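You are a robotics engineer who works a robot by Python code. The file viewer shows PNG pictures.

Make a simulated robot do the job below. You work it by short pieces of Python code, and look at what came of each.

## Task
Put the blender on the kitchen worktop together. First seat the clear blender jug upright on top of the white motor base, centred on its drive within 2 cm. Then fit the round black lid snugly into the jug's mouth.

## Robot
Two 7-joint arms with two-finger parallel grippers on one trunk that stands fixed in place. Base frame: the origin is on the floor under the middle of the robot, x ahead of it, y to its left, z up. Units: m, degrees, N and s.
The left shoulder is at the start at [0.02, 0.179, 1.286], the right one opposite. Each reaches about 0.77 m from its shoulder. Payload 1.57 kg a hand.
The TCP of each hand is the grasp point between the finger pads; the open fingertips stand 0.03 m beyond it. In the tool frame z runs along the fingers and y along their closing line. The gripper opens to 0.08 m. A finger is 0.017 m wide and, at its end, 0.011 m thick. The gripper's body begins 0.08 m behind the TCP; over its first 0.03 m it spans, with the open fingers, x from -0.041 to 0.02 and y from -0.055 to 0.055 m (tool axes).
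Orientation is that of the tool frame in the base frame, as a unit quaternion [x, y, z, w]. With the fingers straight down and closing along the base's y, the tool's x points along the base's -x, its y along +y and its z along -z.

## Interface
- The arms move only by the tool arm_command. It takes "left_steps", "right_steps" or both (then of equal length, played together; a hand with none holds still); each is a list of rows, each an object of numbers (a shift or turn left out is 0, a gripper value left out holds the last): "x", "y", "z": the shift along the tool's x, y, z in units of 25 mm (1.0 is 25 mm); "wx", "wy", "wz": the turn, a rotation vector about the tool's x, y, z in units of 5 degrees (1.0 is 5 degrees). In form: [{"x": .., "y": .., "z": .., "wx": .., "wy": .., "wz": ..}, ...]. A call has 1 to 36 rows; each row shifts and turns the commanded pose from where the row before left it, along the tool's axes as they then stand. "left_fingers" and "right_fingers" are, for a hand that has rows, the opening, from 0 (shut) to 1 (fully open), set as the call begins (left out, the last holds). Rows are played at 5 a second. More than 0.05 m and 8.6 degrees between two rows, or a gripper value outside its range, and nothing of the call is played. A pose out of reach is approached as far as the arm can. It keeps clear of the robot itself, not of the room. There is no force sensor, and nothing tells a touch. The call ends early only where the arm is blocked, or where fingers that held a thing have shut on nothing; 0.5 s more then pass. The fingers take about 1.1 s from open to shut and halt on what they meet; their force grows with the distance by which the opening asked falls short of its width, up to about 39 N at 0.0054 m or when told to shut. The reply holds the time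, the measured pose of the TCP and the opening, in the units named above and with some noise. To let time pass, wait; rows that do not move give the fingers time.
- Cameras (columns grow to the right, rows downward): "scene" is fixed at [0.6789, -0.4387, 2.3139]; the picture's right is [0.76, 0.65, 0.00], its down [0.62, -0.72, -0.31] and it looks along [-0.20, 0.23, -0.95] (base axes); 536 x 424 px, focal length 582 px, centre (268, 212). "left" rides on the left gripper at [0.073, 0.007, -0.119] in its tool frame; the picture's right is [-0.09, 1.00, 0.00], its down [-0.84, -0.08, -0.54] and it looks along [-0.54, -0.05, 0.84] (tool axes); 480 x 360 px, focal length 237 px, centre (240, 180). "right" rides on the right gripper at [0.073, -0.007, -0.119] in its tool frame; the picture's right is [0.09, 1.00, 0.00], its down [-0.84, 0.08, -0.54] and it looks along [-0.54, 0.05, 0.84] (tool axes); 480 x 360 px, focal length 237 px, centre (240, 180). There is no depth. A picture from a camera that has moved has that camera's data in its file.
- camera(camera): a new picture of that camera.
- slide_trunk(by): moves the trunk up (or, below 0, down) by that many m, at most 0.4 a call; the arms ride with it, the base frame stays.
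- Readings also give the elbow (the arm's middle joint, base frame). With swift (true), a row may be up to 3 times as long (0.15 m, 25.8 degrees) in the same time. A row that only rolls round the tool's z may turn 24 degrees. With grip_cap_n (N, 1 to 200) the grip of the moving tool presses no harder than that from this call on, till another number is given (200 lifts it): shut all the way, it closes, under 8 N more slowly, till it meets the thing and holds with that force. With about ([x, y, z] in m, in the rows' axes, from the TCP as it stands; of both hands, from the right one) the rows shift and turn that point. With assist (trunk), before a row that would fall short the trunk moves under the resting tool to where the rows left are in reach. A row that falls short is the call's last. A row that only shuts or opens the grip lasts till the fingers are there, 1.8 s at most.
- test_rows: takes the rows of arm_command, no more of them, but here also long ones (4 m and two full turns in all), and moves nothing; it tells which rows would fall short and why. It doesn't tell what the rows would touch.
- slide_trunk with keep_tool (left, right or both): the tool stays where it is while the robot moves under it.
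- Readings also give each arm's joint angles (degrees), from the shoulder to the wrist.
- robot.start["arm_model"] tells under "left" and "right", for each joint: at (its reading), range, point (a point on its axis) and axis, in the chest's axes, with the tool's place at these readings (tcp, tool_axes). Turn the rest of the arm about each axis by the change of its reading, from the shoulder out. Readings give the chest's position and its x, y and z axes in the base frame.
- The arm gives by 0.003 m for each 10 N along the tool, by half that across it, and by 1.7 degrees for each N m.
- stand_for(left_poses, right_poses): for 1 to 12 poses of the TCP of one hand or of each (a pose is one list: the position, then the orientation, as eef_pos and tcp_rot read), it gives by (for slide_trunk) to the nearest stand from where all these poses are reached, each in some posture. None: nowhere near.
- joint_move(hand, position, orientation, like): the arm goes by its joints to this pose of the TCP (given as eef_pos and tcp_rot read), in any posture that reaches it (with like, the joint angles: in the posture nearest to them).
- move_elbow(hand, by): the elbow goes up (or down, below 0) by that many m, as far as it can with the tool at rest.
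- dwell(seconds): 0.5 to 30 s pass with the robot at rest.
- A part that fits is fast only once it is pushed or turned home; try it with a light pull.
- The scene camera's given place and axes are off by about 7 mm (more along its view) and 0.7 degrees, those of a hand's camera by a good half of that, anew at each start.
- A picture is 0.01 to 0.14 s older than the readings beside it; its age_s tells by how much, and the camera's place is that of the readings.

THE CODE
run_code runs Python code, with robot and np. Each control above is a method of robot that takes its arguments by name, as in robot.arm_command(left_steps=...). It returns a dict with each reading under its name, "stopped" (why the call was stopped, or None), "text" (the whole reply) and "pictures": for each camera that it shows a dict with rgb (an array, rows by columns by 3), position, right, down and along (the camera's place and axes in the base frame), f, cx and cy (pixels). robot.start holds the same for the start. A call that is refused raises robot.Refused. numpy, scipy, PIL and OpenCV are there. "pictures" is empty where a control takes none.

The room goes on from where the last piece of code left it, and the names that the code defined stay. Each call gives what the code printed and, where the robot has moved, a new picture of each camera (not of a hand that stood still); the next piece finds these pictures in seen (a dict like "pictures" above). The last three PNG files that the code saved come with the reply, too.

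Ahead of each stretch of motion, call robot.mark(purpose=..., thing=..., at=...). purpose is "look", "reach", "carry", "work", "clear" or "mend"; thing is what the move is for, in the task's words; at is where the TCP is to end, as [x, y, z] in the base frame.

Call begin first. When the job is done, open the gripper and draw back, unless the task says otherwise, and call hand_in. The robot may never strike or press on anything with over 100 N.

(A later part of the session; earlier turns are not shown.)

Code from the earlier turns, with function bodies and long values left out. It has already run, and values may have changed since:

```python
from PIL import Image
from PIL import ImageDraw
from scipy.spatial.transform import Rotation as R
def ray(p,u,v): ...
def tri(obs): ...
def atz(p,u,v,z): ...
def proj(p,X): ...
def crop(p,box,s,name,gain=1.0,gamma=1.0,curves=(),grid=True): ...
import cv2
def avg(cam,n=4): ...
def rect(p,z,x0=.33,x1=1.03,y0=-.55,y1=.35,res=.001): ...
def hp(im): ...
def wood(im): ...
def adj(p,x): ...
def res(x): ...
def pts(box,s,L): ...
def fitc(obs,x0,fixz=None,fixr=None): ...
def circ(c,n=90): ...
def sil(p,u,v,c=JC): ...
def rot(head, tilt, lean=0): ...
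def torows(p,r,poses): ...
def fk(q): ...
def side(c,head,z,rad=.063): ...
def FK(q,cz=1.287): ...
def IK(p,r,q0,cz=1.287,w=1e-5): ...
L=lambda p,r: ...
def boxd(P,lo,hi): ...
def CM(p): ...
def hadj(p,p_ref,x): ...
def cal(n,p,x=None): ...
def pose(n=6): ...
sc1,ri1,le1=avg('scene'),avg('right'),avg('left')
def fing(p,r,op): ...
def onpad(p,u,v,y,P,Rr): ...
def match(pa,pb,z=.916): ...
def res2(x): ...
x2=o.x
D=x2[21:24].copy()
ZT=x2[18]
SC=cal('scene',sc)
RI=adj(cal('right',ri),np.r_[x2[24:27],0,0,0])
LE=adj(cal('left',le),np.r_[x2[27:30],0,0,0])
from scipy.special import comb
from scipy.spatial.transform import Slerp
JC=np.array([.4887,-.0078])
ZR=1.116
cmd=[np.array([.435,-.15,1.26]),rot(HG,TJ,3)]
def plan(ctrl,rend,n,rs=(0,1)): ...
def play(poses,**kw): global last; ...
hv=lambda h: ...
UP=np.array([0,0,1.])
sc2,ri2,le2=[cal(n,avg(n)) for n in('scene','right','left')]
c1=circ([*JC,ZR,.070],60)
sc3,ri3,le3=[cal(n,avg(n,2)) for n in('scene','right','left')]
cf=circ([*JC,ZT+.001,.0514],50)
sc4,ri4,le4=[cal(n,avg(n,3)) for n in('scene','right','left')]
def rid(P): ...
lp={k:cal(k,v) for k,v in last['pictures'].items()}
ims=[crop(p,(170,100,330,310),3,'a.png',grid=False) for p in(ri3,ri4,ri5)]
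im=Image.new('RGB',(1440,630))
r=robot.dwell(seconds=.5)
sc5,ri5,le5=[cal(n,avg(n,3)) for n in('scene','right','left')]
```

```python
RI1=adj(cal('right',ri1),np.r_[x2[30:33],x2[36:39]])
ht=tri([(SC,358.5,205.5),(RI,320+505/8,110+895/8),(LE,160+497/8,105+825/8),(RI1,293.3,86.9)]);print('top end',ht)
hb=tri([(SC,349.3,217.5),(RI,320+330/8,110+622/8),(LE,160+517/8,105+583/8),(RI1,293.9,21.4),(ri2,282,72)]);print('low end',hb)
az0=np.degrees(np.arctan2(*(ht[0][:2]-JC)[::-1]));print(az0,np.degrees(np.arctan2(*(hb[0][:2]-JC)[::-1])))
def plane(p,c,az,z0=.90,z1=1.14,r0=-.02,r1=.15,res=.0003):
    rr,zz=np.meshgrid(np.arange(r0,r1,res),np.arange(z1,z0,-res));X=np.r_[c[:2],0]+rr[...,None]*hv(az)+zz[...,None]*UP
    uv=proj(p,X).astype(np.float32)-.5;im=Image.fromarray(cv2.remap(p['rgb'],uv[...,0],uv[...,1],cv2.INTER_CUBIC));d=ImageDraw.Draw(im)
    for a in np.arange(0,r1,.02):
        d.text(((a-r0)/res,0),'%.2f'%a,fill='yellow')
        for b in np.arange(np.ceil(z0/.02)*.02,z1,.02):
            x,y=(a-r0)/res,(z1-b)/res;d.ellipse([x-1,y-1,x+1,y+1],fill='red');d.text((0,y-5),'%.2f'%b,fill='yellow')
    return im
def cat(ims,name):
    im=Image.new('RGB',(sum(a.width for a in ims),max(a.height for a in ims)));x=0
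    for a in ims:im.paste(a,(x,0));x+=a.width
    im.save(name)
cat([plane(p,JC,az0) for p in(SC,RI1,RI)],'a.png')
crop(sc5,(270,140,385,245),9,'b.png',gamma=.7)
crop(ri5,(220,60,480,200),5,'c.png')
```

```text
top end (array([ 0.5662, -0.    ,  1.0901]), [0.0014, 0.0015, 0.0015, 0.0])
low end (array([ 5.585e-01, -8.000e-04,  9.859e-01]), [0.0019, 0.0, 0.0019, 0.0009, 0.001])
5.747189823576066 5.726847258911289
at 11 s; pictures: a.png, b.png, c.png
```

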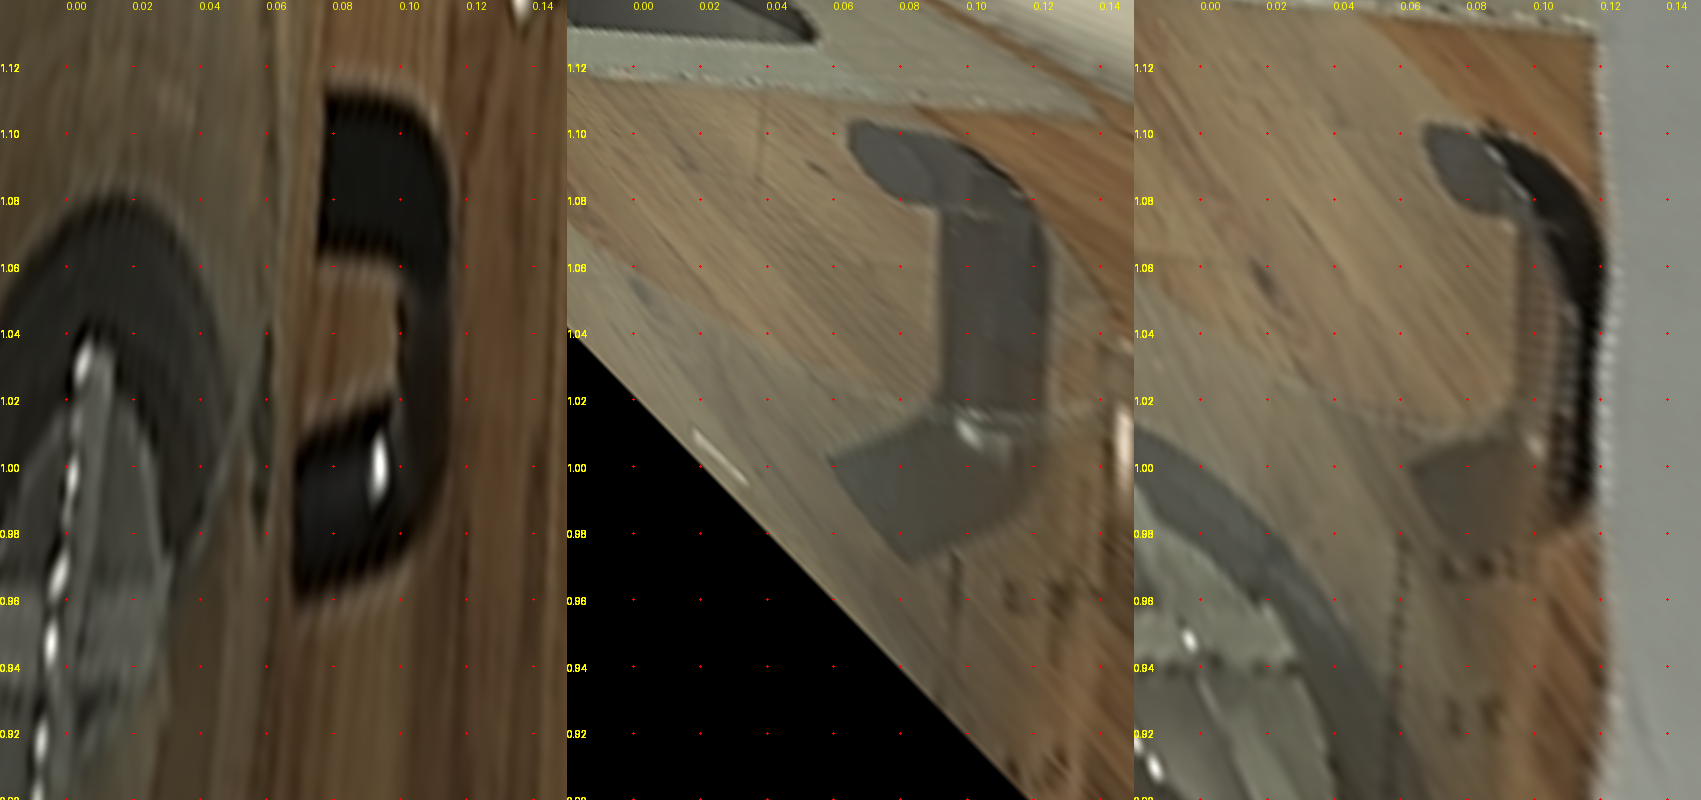

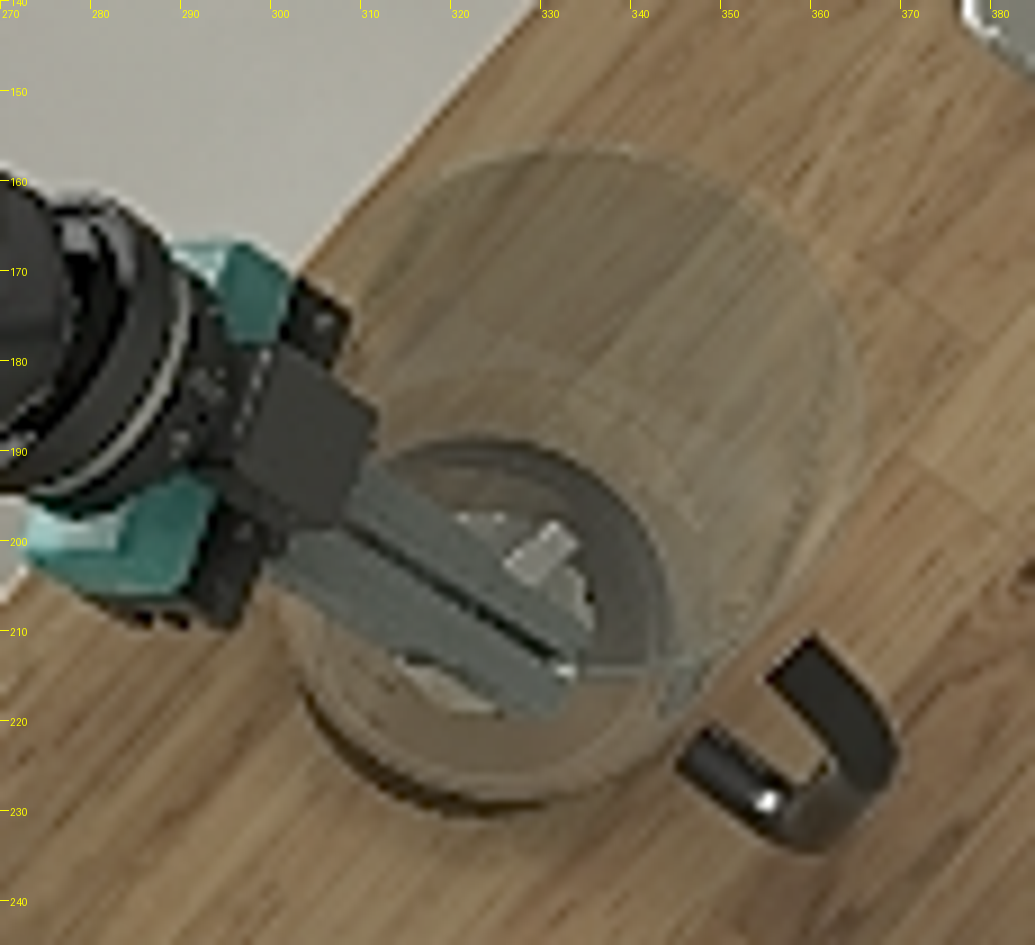

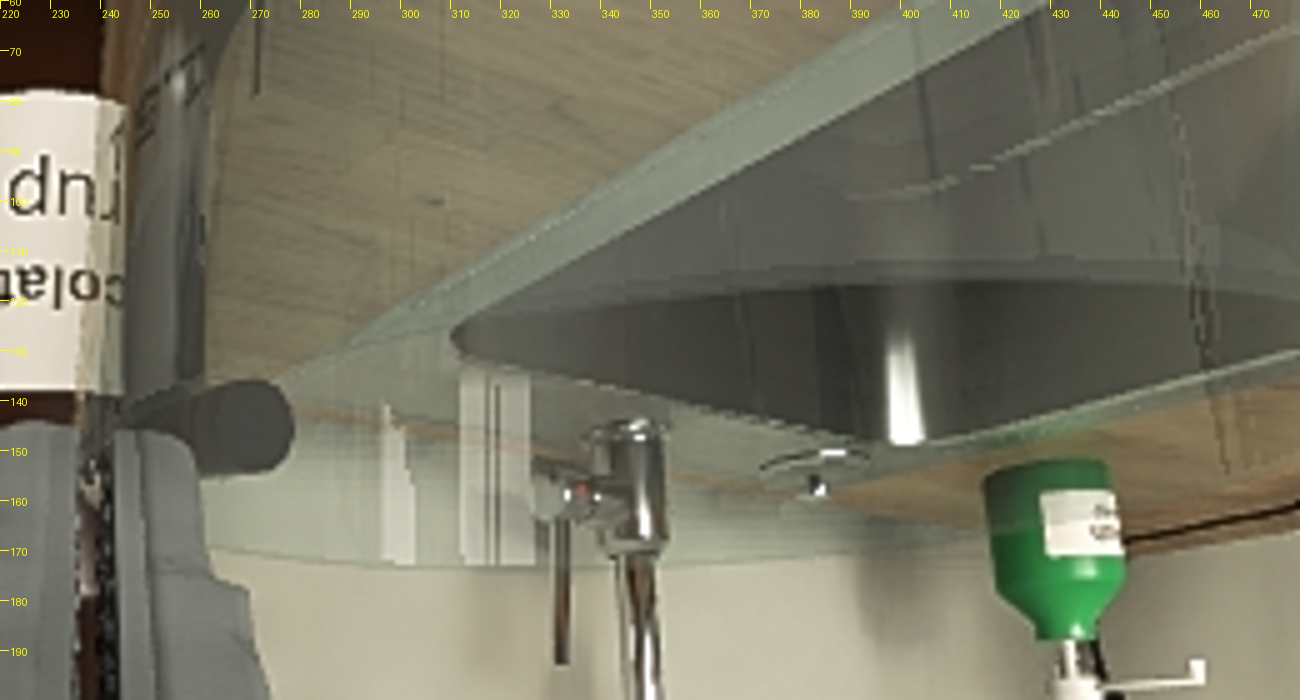

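```python
f2,e=fitc([(sc5,pts((270,140),9,[(300,690),(340,755),(400,797),(480,815),(560,805)])),(le5,pts((150,90),8,[(480,152),(520,130),(570,120),(640,135),(690,180)]))],[.48,-.01,.92,.05],fixz=ZT+.002,fixr=.0514);print(f2,e)
print(tri([(sc5,270+787/9,140+658/9),(le5,150+558/8,90+738/8),(ri5,220+247/5,60+427/5)]),tri([(sc5,270+690/9,140+745/9),(le5,150+575/8,90+548/8)]))
JC2=f2[:2].copy()
def plan(ctrl,rend,n,rs=(0,1),ramp=.35,start=None):
    st=cmd if start is None else start
    C=np.array([st[0]]+list(ctrl));k=len(C)-1;u=np.linspace(0,1,400)
    B=sum(comb(k,i)*(u**i*(1-u)**(k-i))[:,None]*C[i] for i in range(k+1))
    a=np.r_[0,np.cumsum(np.linalg.norm(np.diff(B,axis=0),axis=1))]+u*1e-9;a/=a[-1]
    sl=Slerp([0,1],R.concatenate([st[1],rend]))
    return [(np.array([np.interp(v,a,B[:,j]) for j in range(3)]),sl(float(np.clip((v-rs[0])/(rs[1]-rs[0]),0,1)))) for v in prof(n,ramp)]
def prof(n,ramp=.35):
    t=(np.arange(n)+.5)/n;v=np.minimum(1,np.minimum(t,1-t)/ramp);return np.cumsum(v)/v.sum()
G2=side(JC2,20,1.092,.0668)
ps=[tuple(cmd)]+plan([G2],rot(20,0,3),9)
turn=[(side(JC2+(np.array([.48,-.04])-JC2)*s,20-95*s,1.10,.0668),rot(20-95*s,0,3)) for s in np.linspace(.1,1,10)]
t=robot.test_rows(right_steps=torows(*cmd,ps+turn))['text'];print(t)
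if 'every row' in t:
    robot.mark(purpose='mend',thing='clear blender jug',at=G2.tolist())
    play(ps,right_fingers=.55)
    sc6,ri6,le6=[cal(n,avg(n,3)) for n in('scene','right','left')]
    c1=circ([*JC2,ZR,.070],60);cf=circ([*JC2,ZT+.001,.0514],50)
    cat([crop(sc6,(270,140,385,245),8,'b.png',curves=[(c1,'red'),(cf,'cyan')],gamma=.7),crop(le6,(150,90,270,200),7,'b.png',curves=[(c1,'red'),(cf,'cyan')])],'b.png')
    crop(ri6,(120,0,480,300),3,'c.png',curves=[(c1,'red'),(cf,'cyan')])
```

```text
[ 0.4904 -0.009   0.9119  0.0514] 0.0008
(array([ 0.5748, -0.0145,  1.0894]), [0.0016, 0.0016, 0.0009]) (array([ 0.5621, -0.0161,  0.9898]), [0.0021, 0.0021])
every row is in reach
stopped None pos [ 0.5124 -0.0722  1.0921] err mm [-0.8 -0.4  0.1] rot err [0.24 0.09 0.06] open 0.0439 q [63.6, 13.2, -56.5, 59.4, 57.2, -96.7, 16.4] elbow [0.285, -0.2237, 1.2848] chest [0.0003, 0.001, 1.3961]
at 14 s; pictures: scene, right, b.png, c.png
```

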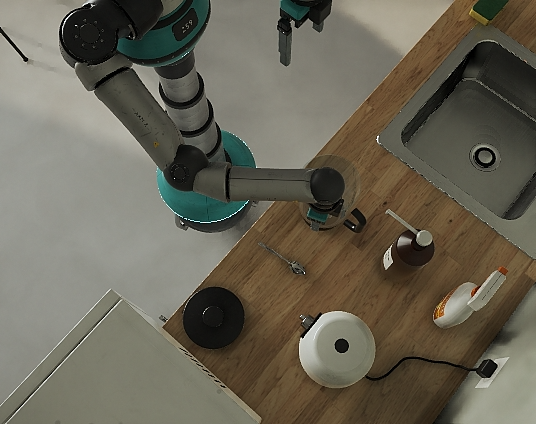

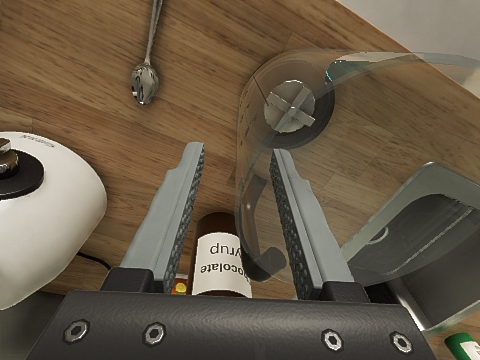

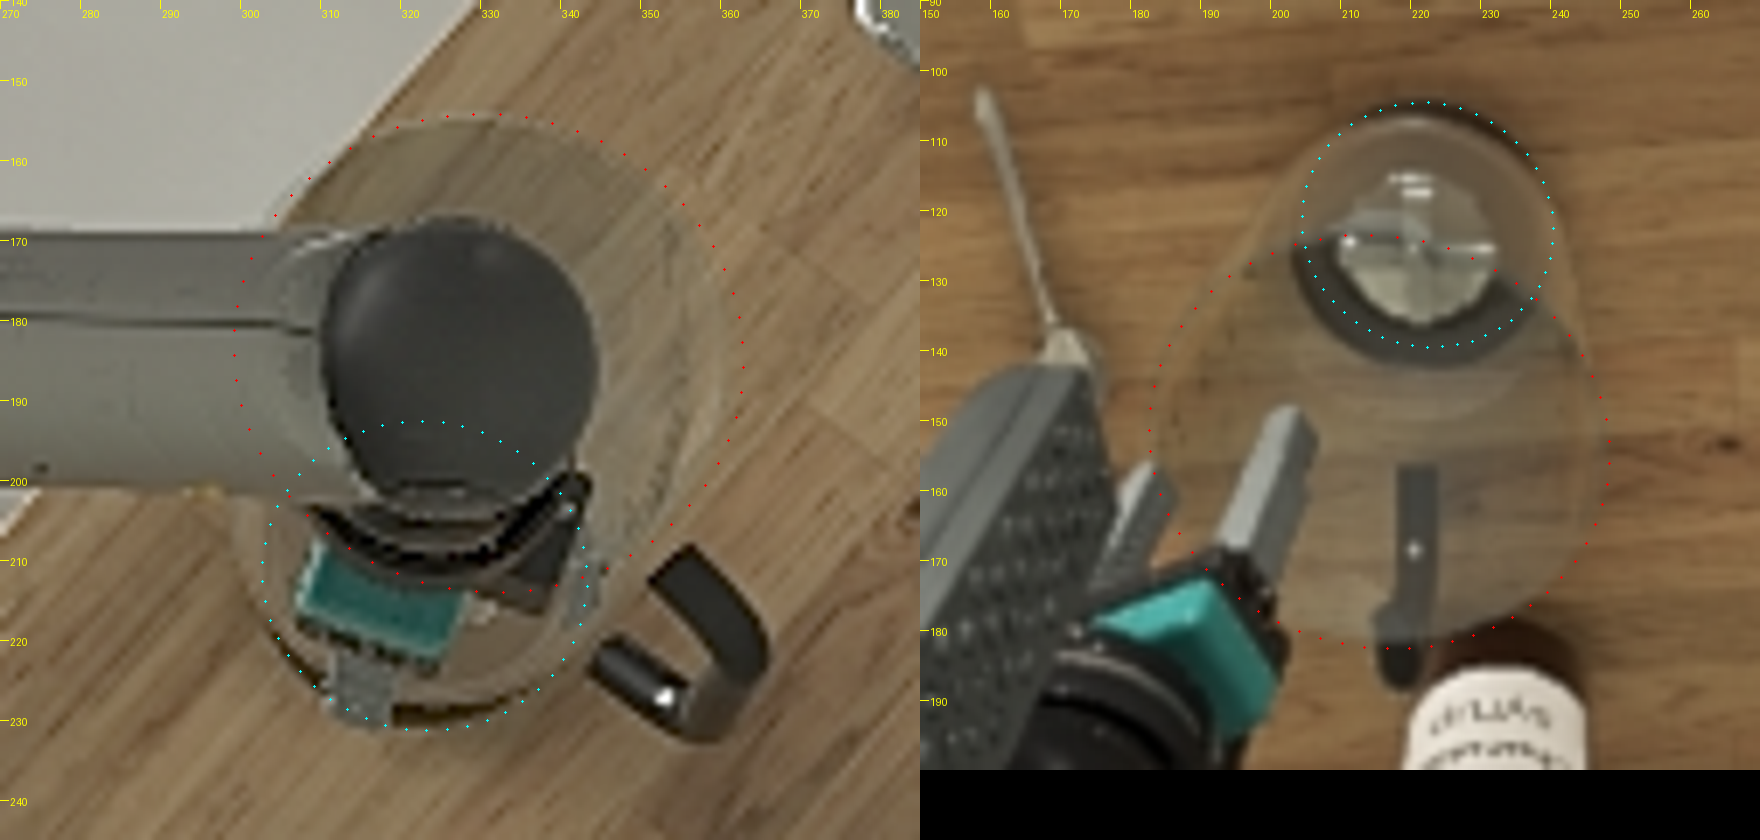

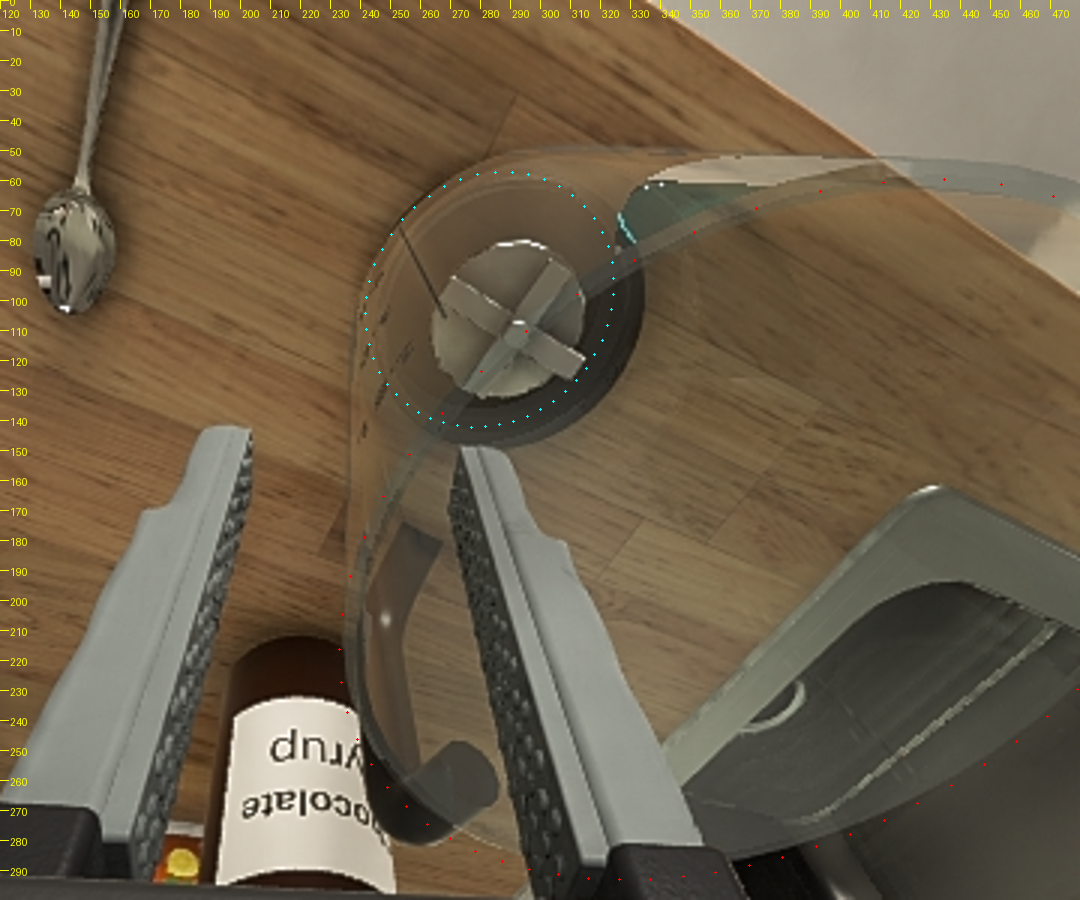

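```python
play([tuple(cmd)]*2,right_fingers=0);print(last['clock'])
JC3=np.array([.48,-.04]);n=19
ss=np.r_[0,prof(n-1,.3)];zz=1.092+.010*np.minimum(1,np.arange(1,n+1)/3)
turn=[(side(JC2+(JC3-JC2)*s,20-95*s,z,.0668),rot(20-95*s,0,3)) for s,z in zip(ss,zz)]
t=robot.test_rows(right_steps=torows(*cmd,turn))['text'];print(t)
ri7=cal('right',avg('right',2))
if 'every row' in t and .001<last['right_opening']<.007:
    robot.mark(purpose='mend',thing='clear blender jug',at=side(JC3,-75,1.092,.0668).tolist())
    play(turn);print(last['clock'])
    sc8,ri8,le8=[cal(n,avg(n,3)) for n in('scene','right','left')]
    cat([crop(p,(200,20,400,300),4,'a.png') for p in(ri7,ri8)],'a.png')
```

```text
stopped None pos [ 0.5112 -0.0705  1.0918] err mm [-2.   1.3 -0.2] rot err [0.36 0.11 0.17] open 0.0026 q [63.6, 13.1, -56.4, 59.3, 57.2, -96.7, 16.3] elbow [0.2866, -0.2221, 1.2808] chest [0.0001, 0.0012, 1.3961]
14.8
every row is in reach
stopped None pos [ 0.4155 -0.057   1.1012] err mm [ 0.   0.3 -0.8] rot err [ 0.23  0.25 -0.04] open 0.0026 q [55.5, 24.5, -60.6, 97.5, 57.9, -103.3, 135.2] elbow [0.2552, -0.2787, 1.2498] chest [0.0008, 0.0015, 1.3982]
19.0
at 19 s; pictures: scene, right, a.png
```

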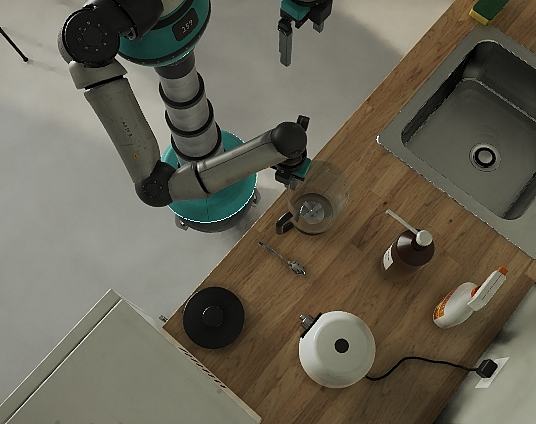

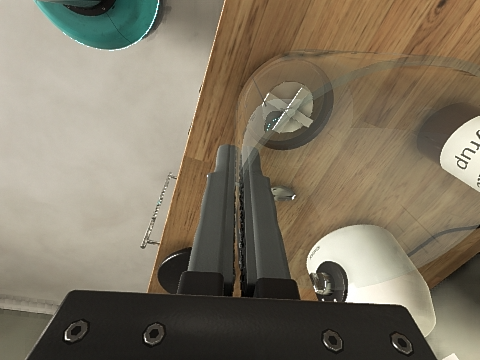

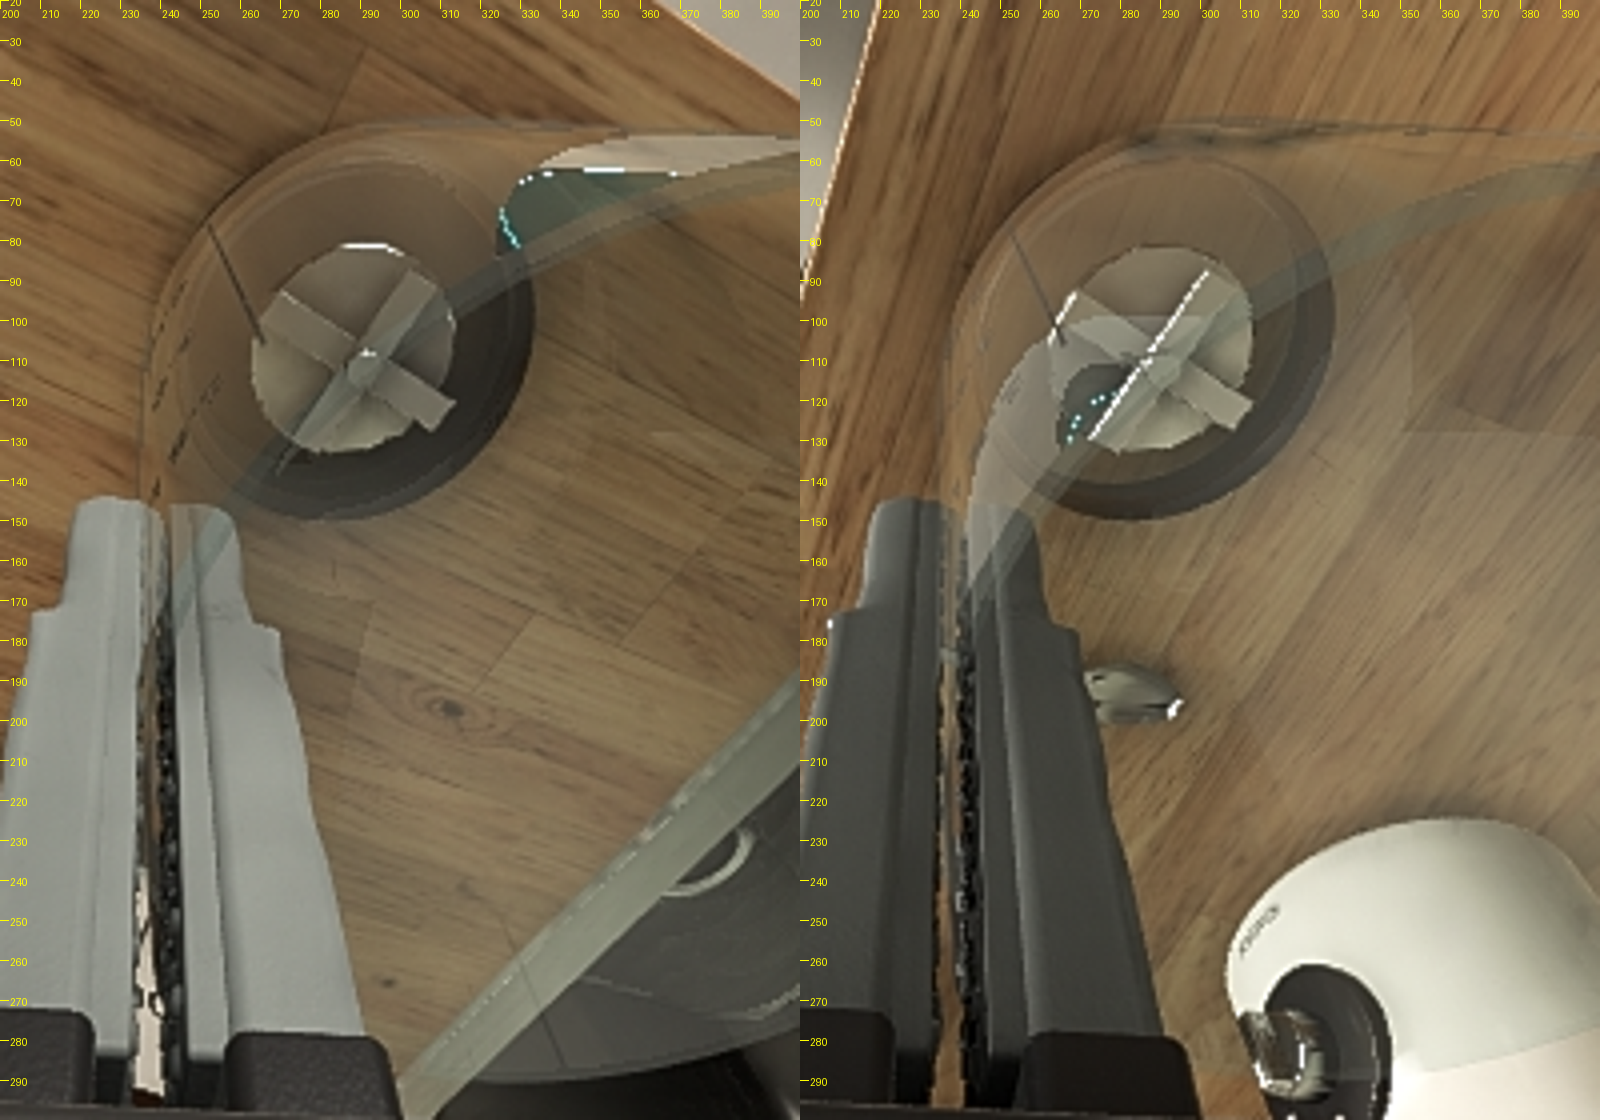

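```python
play(plan([side(JC3,-75,1.0918,.0668)],cmd[1],3))
play([tuple(cmd)],right_fingers=.55)
sc9,ri9,le9=[cal(n,avg(n,3)) for n in('scene','right','left')]
JC3m=JC3+R.from_euler('z',-95,degrees=True).apply([-.0022,-.0005,0])[:2]
HL=np.array([(.078,1.090),(.087,1.088),(.095,1.085),(.102,1.079),(.106,1.07),(.107,1.055),(.107,1.04),(.107,1.02),(.104,1.006),(.098,.998),(.085,.991),(.07,.986)])
def jug(c,az,dz=0):
    return [(circ([*c[:2],ZR+dz,.070],60),'red'),(circ([*c[:2],ZT+.001+dz,.0514],50),'cyan'),(np.r_[c[:2],dz]+HL[:,:1]*hv(az)+HL[:,1:]*UP,'lime'),(np.r_[c[:2],.946+dz],'magenta')]
J=jug(JC3m,-100)
crop(sc9,(260,145,370,250),9,'a.png',curves=J,gamma=.7);crop(le9,(150,85,260,195),8,'b.png',curves=J);crop(ri9,(180,30,480,300),4,'c.png',curves=J)
```

```text
stopped None pos [ 0.4136 -0.0573  1.0912] err mm [-1.9 -0.  -0.6] rot err [ 0.11 -0.09  0.05] open 0.0026 q [54.6, 24.6, -61.1, 97.3, 56.8, -102.1, 134.9] elbow [0.2534, -0.2824, 1.2482] chest [0.0003, 0.0014, 1.3983]
stopped None pos [ 0.4132 -0.0567  1.0908] err mm [-2.3  0.6 -1. ] rot err [-0.05 -0.11  0.04] open 0.0435 q [54.5, 24.5, -61.2, 97.1, 56.6, -102.0, 134.8] elbow [0.2507, -0.2777, 1.2475] chest [-0.0001, -0.0001, 1.3972]
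at 21 s; pictures: scene, right, a.png, b.png, c.png
```

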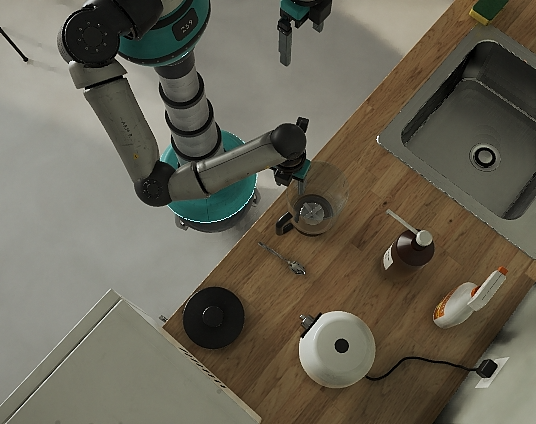

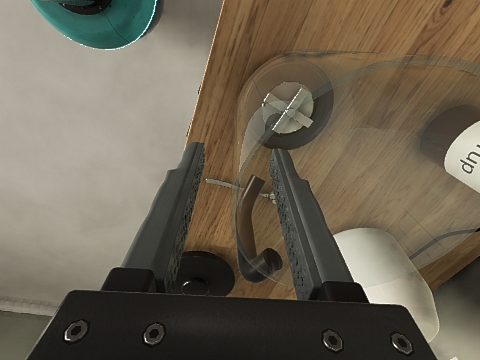

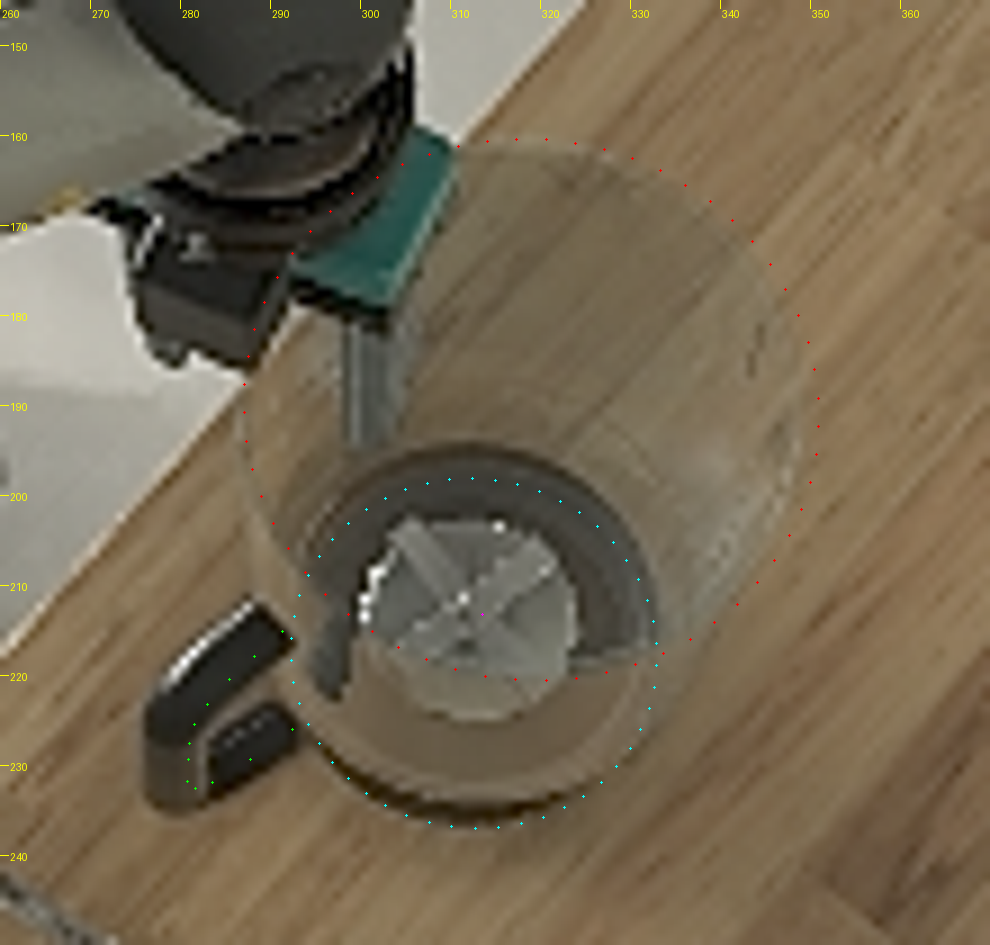

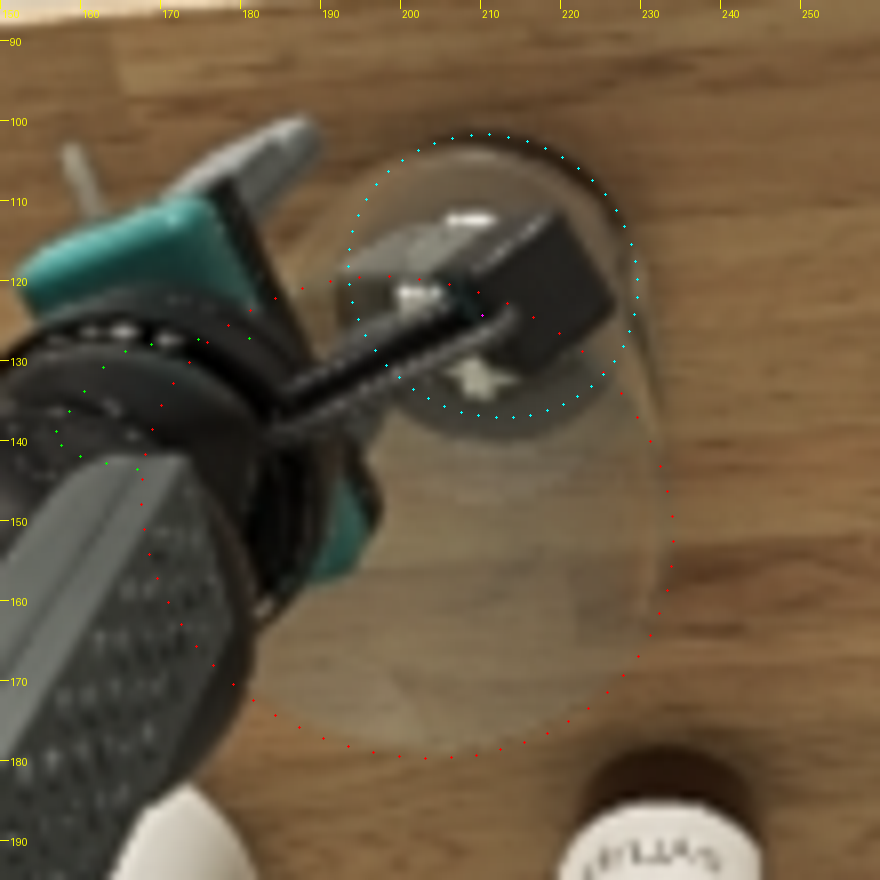

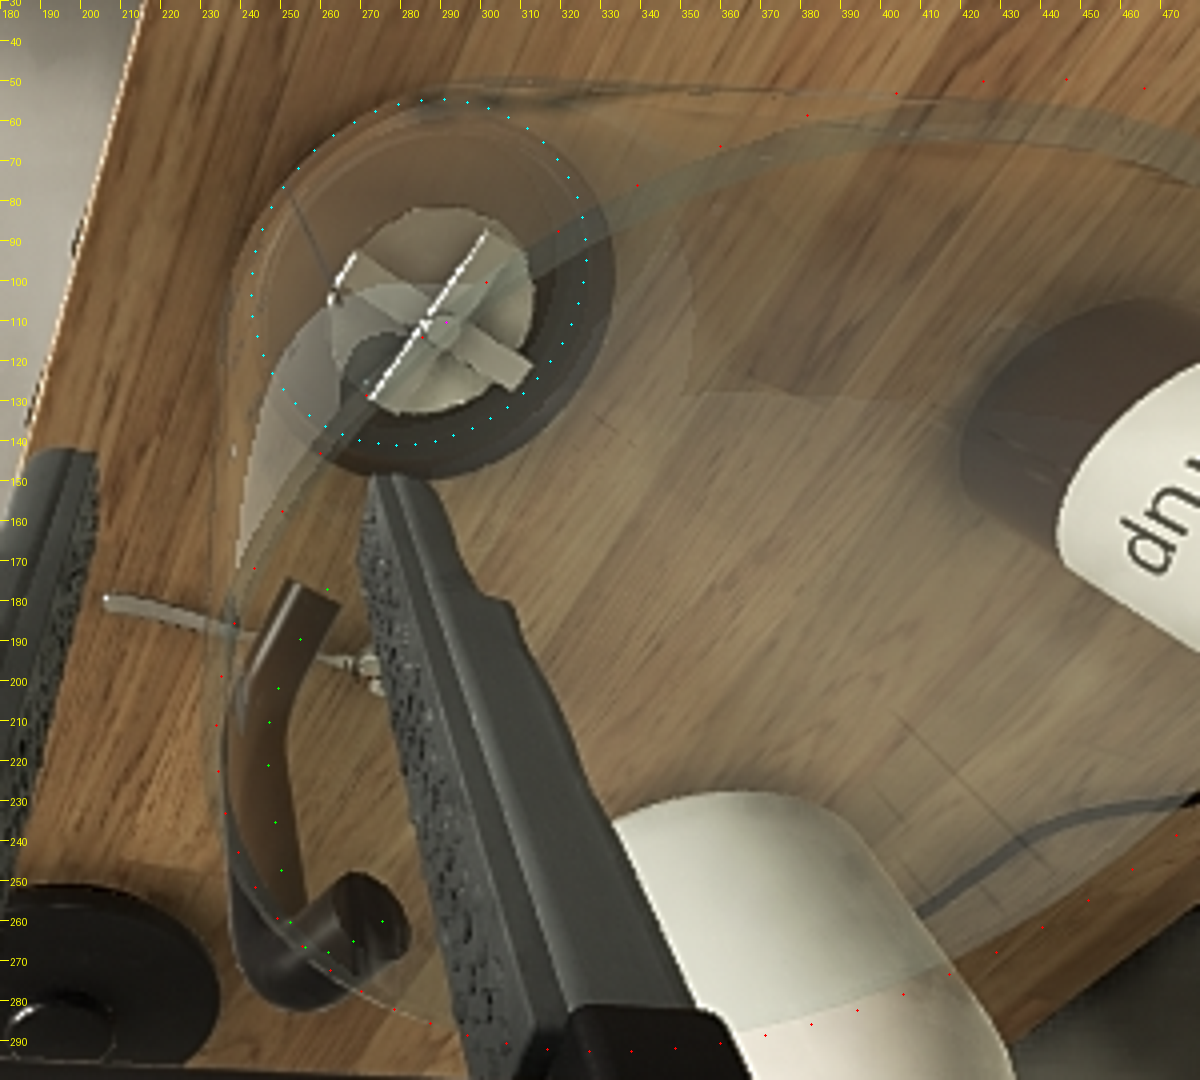

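```python
from scipy.interpolate import PchipInterpolator as PC
bl=tri([(sc9,312.2,212.6),(ri9,290.3,112.5)]);te=tri([(sc9,290.2,214.3),(ri9,271.5,259.5)]);print(bl,te)
JC4=bl[0][:2].copy();AZ=np.degrees(np.arctan2(*(te[0][:2]-JC4)[::-1]));print(JC4,AZ)
TH=32;HH=AZ+180;rg,zg=.089,1.041
n=29;k=np.arange(1,n+1)
s=np.r_[0,prof(23,.17),np.ones(n-24)]
d0=cmd[0][:2]-JC4;a0=np.degrees(np.arctan2(d0[1],d0[0]))
rr=PC([-1,0,4,12,20,29,30],[np.linalg.norm(d0)]*3+[.11,rg+.058,rg,rg])(k)
zz=PC([-1,0,4,8,20,29,30],[cmd[0][2]]*2+[1.16,1.175,zg+.098,zg,zg])(k)
aa=PC([0,3,22,30],[a0,a0,AZ,AZ])(k)
ps=[(np.r_[JC4,z]+r_*hv(a),rot(-75+(HH+75)*v,TH*v,3*(1-v))) for r_,z,a,v in zip(rr,zz,aa,s)]
rows=torows(*cmd,ps);print(max(5*np.linalg.norm([q['wx'],q['wy'],q['wz']]) for q in rows))
print(np.c_[rr,zz,aa,-75+(HH+75)*s].round(3))
t=robot.test_rows(right_steps=rows)['text'];print(t)
if 'every row' in t and abs(AZ+102)<3:
    robot.mark(purpose='reach',thing='clear blender jug',at=ps[-1][0].tolist())
    play(ps)
    scA,riA,leA=[cal(n,avg(n,3)) for n in('scene','right','left')]
    J=jug(JC4,AZ)+[(fing(*cmd,.044),'yellow')]
    crop(scA,(240,145,370,270),8,'a.png',curves=J,gamma=.7);crop(leA,(130,85,260,195),8,'b.png',curves=J);crop(riA,(100,0,380,300),4,'c.png',curves=J)
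```

```text
(array([ 0.4771, -0.0397,  0.9508]), [0.0006, 0.0006]) (array([ 0.4628, -0.1147,  1.0898]), [0.0001, 0.0001])
[ 0.4771 -0.0397] -100.79482888928814
8.238742803598749
[[ 6.40000e-02  1.10100e+00 -1.64070e+02 -7.50000e+01]
 [ 6.40000e-02  1.12300e+00 -1.64070e+02 -7.39670e+01]
 [ 6.40000e-02  1.14600e+00 -1.64070e+02 -7.08690e+01]
 [ 6.40000e-02  1.16000e+00 -1.63562e+02 -6.57040e+01]
 [ 6.50000e-02  1.16600e+00 -1.62114e+02 -5.84740e+01]
 [ 6.90000e-02  1.17100e+00 -1.59835e+02 -5.03970e+01]
 [ 7.50000e-02  1.17400e+00 -1.56837e+02 -4.23200e+01]
 [ 8.20000e-02  1.17500e+00 -1.53230e+02 -3.42440e+01]
 [ 8.90000e-02  1.17500e+00 -1.49125e+02 -2.61670e+01]
 [ 9.70000e-02  1.17400e+00 -1.44633e+02 -1.80900e+01]
 [ 1.04000e-01  1.17200e+00 -1.39863e+02 -1.00130e+01]
 [ 1.10000e-01  1.17000e+00 -1.34928e+02 -1.93600e+00]
 [ 1.16000e-01  1.16700e+00 -1.29937e+02  6.14100e+00]
 [ 1.22000e-01  1.16400e+00 -1.25002e+02  1.42180e+01]
 [ 1.28000e-01  1.16100e+00 -1.20232e+02  2.22950e+01]
 [ 1.34000e-01  1.15700e+00 -1.15739e+02  3.03720e+01]
 [ 1.39000e-01  1.15300e+00 -1.11634e+02  3.84490e+01]
 [ 1.43000e-01  1.14800e+00 -1.08027e+02  4.65260e+01]
 [ 1.46000e-01  1.14400e+00 -1.05029e+02  5.46030e+01]
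 [ 1.47000e-01  1.13900e+00 -1.02751e+02  6.26790e+01]
 [ 1.45000e-01  1.13200e+00 -1.01302e+02  6.99090e+01]
 [ 1.40000e-01  1.12100e+00 -1.00795e+02  7.50740e+01]
 [ 1.32000e-01  1.10700e+00 -1.00795e+02  7.81720e+01]
 [ 1.23000e-01  1.09200e+00 -1.00795e+02  7.92050e+01]
 [ 1.13000e-01  1.07700e+00 -1.00795e+02  7.92050e+01]
 [ 1.04000e-01  1.06300e+00 -1.00795e+02  7.92050e+01]
 [ 9.60000e-02  1.05200e+00 -1.00795e+02  7.92050e+01]
 [ 9.10000e-02  1.04400e+00 -1.00795e+02  7.92050e+01]
 [ 8.90000e-02  1.04100e+00 -1.00795e+02  7.92050e+01]]
every row is in reach
stopped None pos [ 0.4612 -0.1277  1.0385] err mm [ 0.8 -0.6 -2.5] rot err [ 0.08 -0.01 -0.1 ] open 0.0435 q [58.5, 45.7, -76.5, 82.2, 95.4, -56.0, -53.4] elbow [0.2155, -0.3679, 1.2849] chest [0.0002, 0.0001, 1.3962]
at 27 s; pictures: scene, right, a.png, b.png, c.png
```

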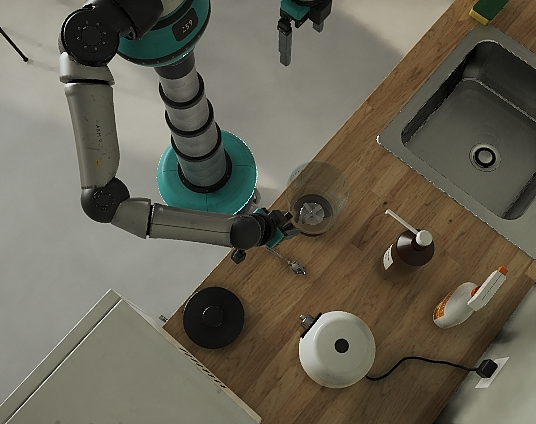

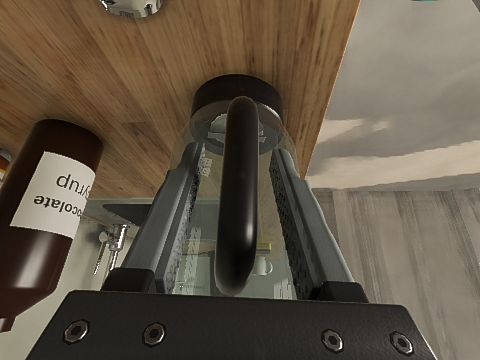

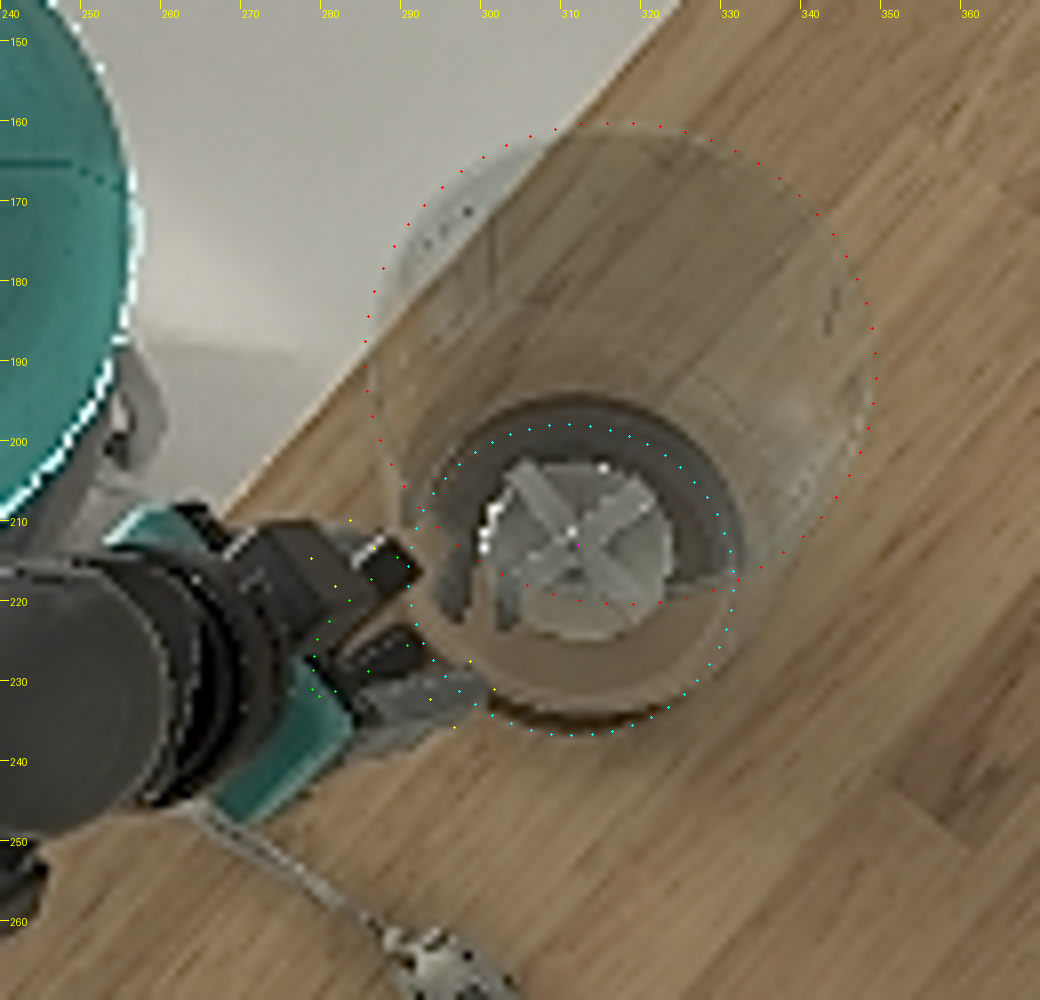

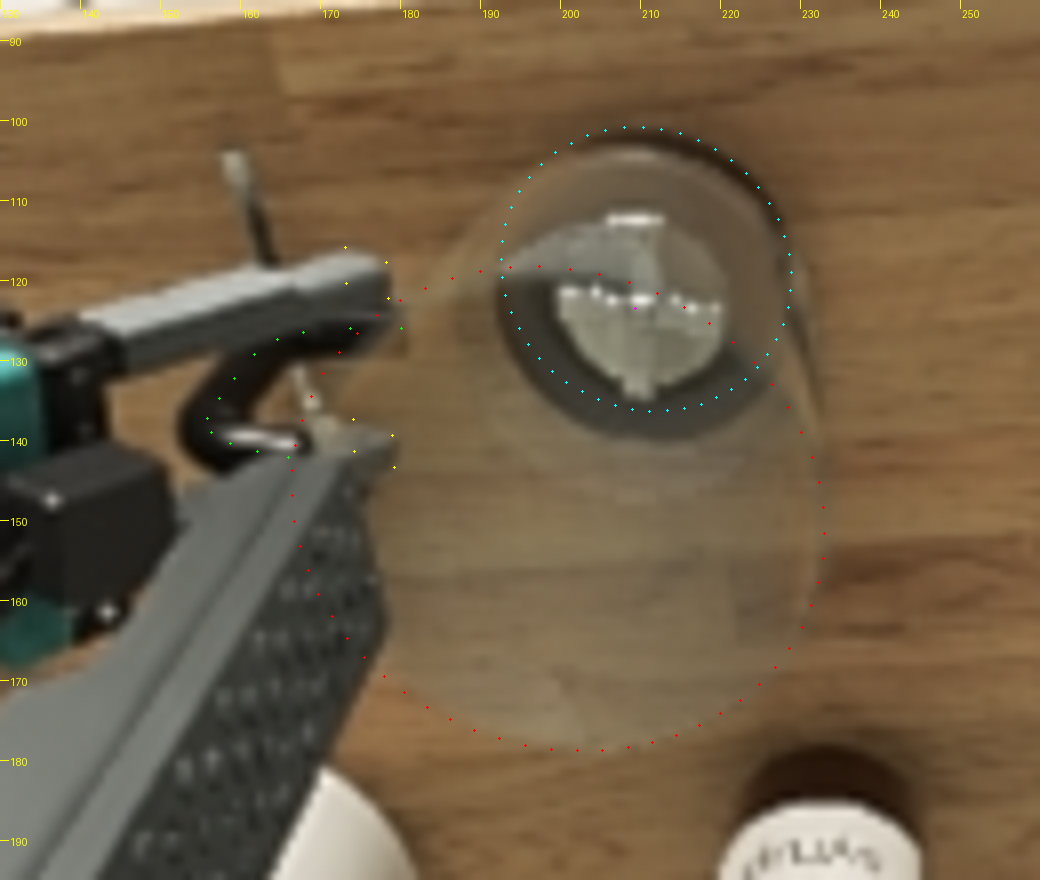

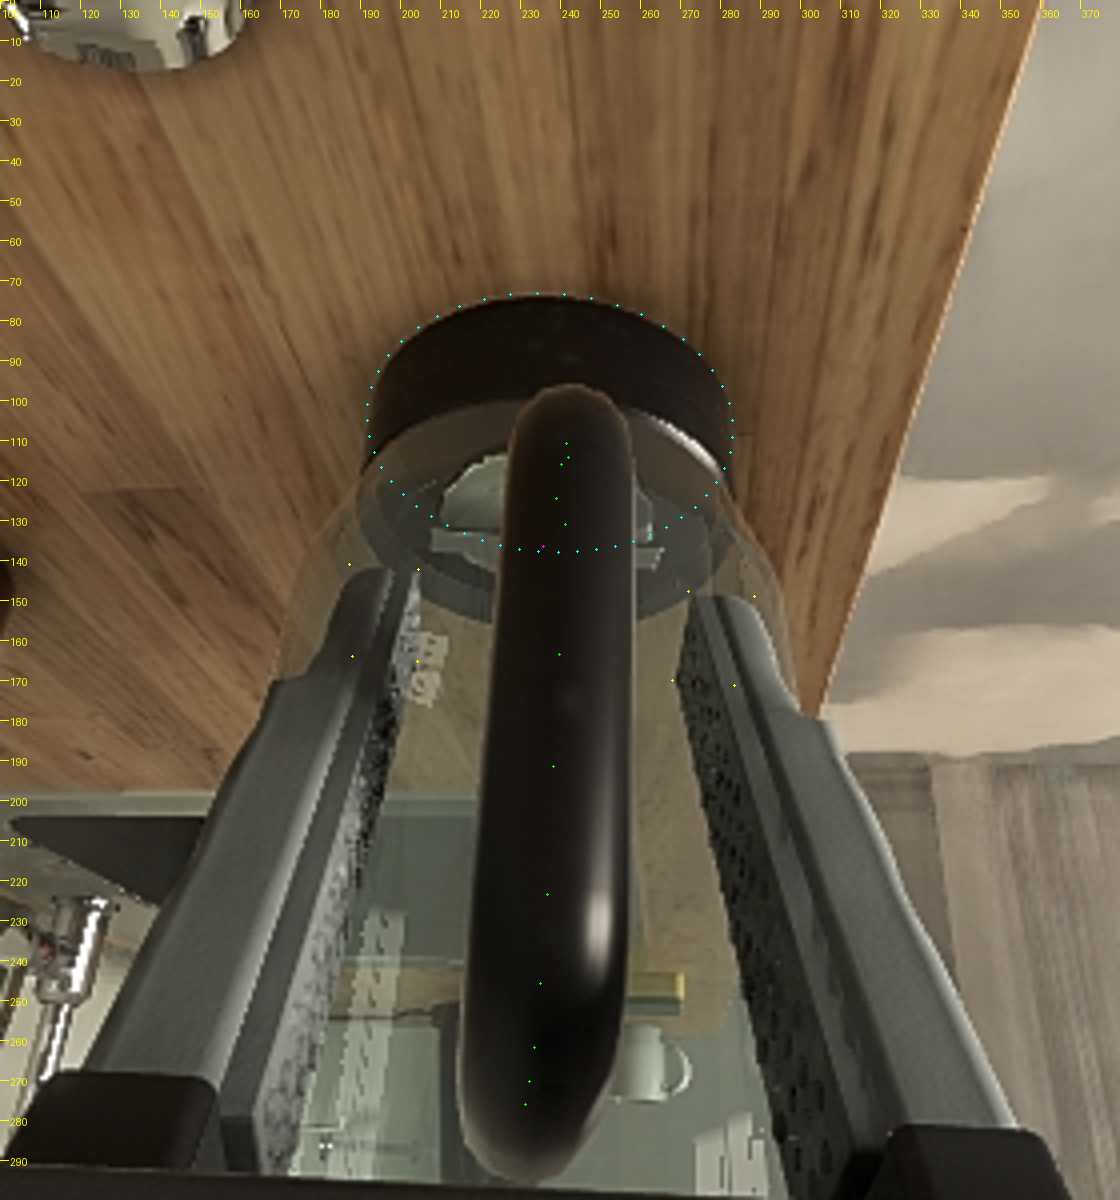

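```python
play([tuple(cmd)]*2,right_fingers=0)
PG=np.array(last['right_eef_pos']);RGm=R.from_quat(last['right_tcp_rot']);riB=cal('right',avg('right',2))
if .011<last['right_opening']<.02:
    robot.mark(purpose='carry',thing='clear blender jug',at=(D-.09*hv(-7)+UP*(PG[2]-ZT)).tolist())
    play(plan([cmd[0]+.018*UP],cmd[1],4))
    riC=cal('right',avg('right',2))
    cat([crop(p,(160,50,320,300),4,'a.png') for p in(riB,riC)],'a.png')
```

```text
stopped None pos [ 0.4611 -0.1278  1.0385] err mm [ 0.7 -0.7 -2.5] rot err [-0.02  0.01  0.16] open 0.0177 q [58.4, 45.7, -76.5, 82.3, 95.4, -55.9, -53.4] elbow [0.2155, -0.3679, 1.2849] chest [0.0001, 0.0001, 1.3962]
stopped None pos [ 0.4616 -0.1288  1.0583] err mm [ 1.2 -1.7 -0.7] rot err [-0.08  0.19 -0.13] open 0.0177 q [60.0, 46.9, -75.7, 84.5, 95.6, -58.0, -51.6] elbow [0.2137, -0.3734, 1.2915] chest [0.0007, -0.0001, 1.3962]
at 30 s; pictures: scene, right, a.png
```

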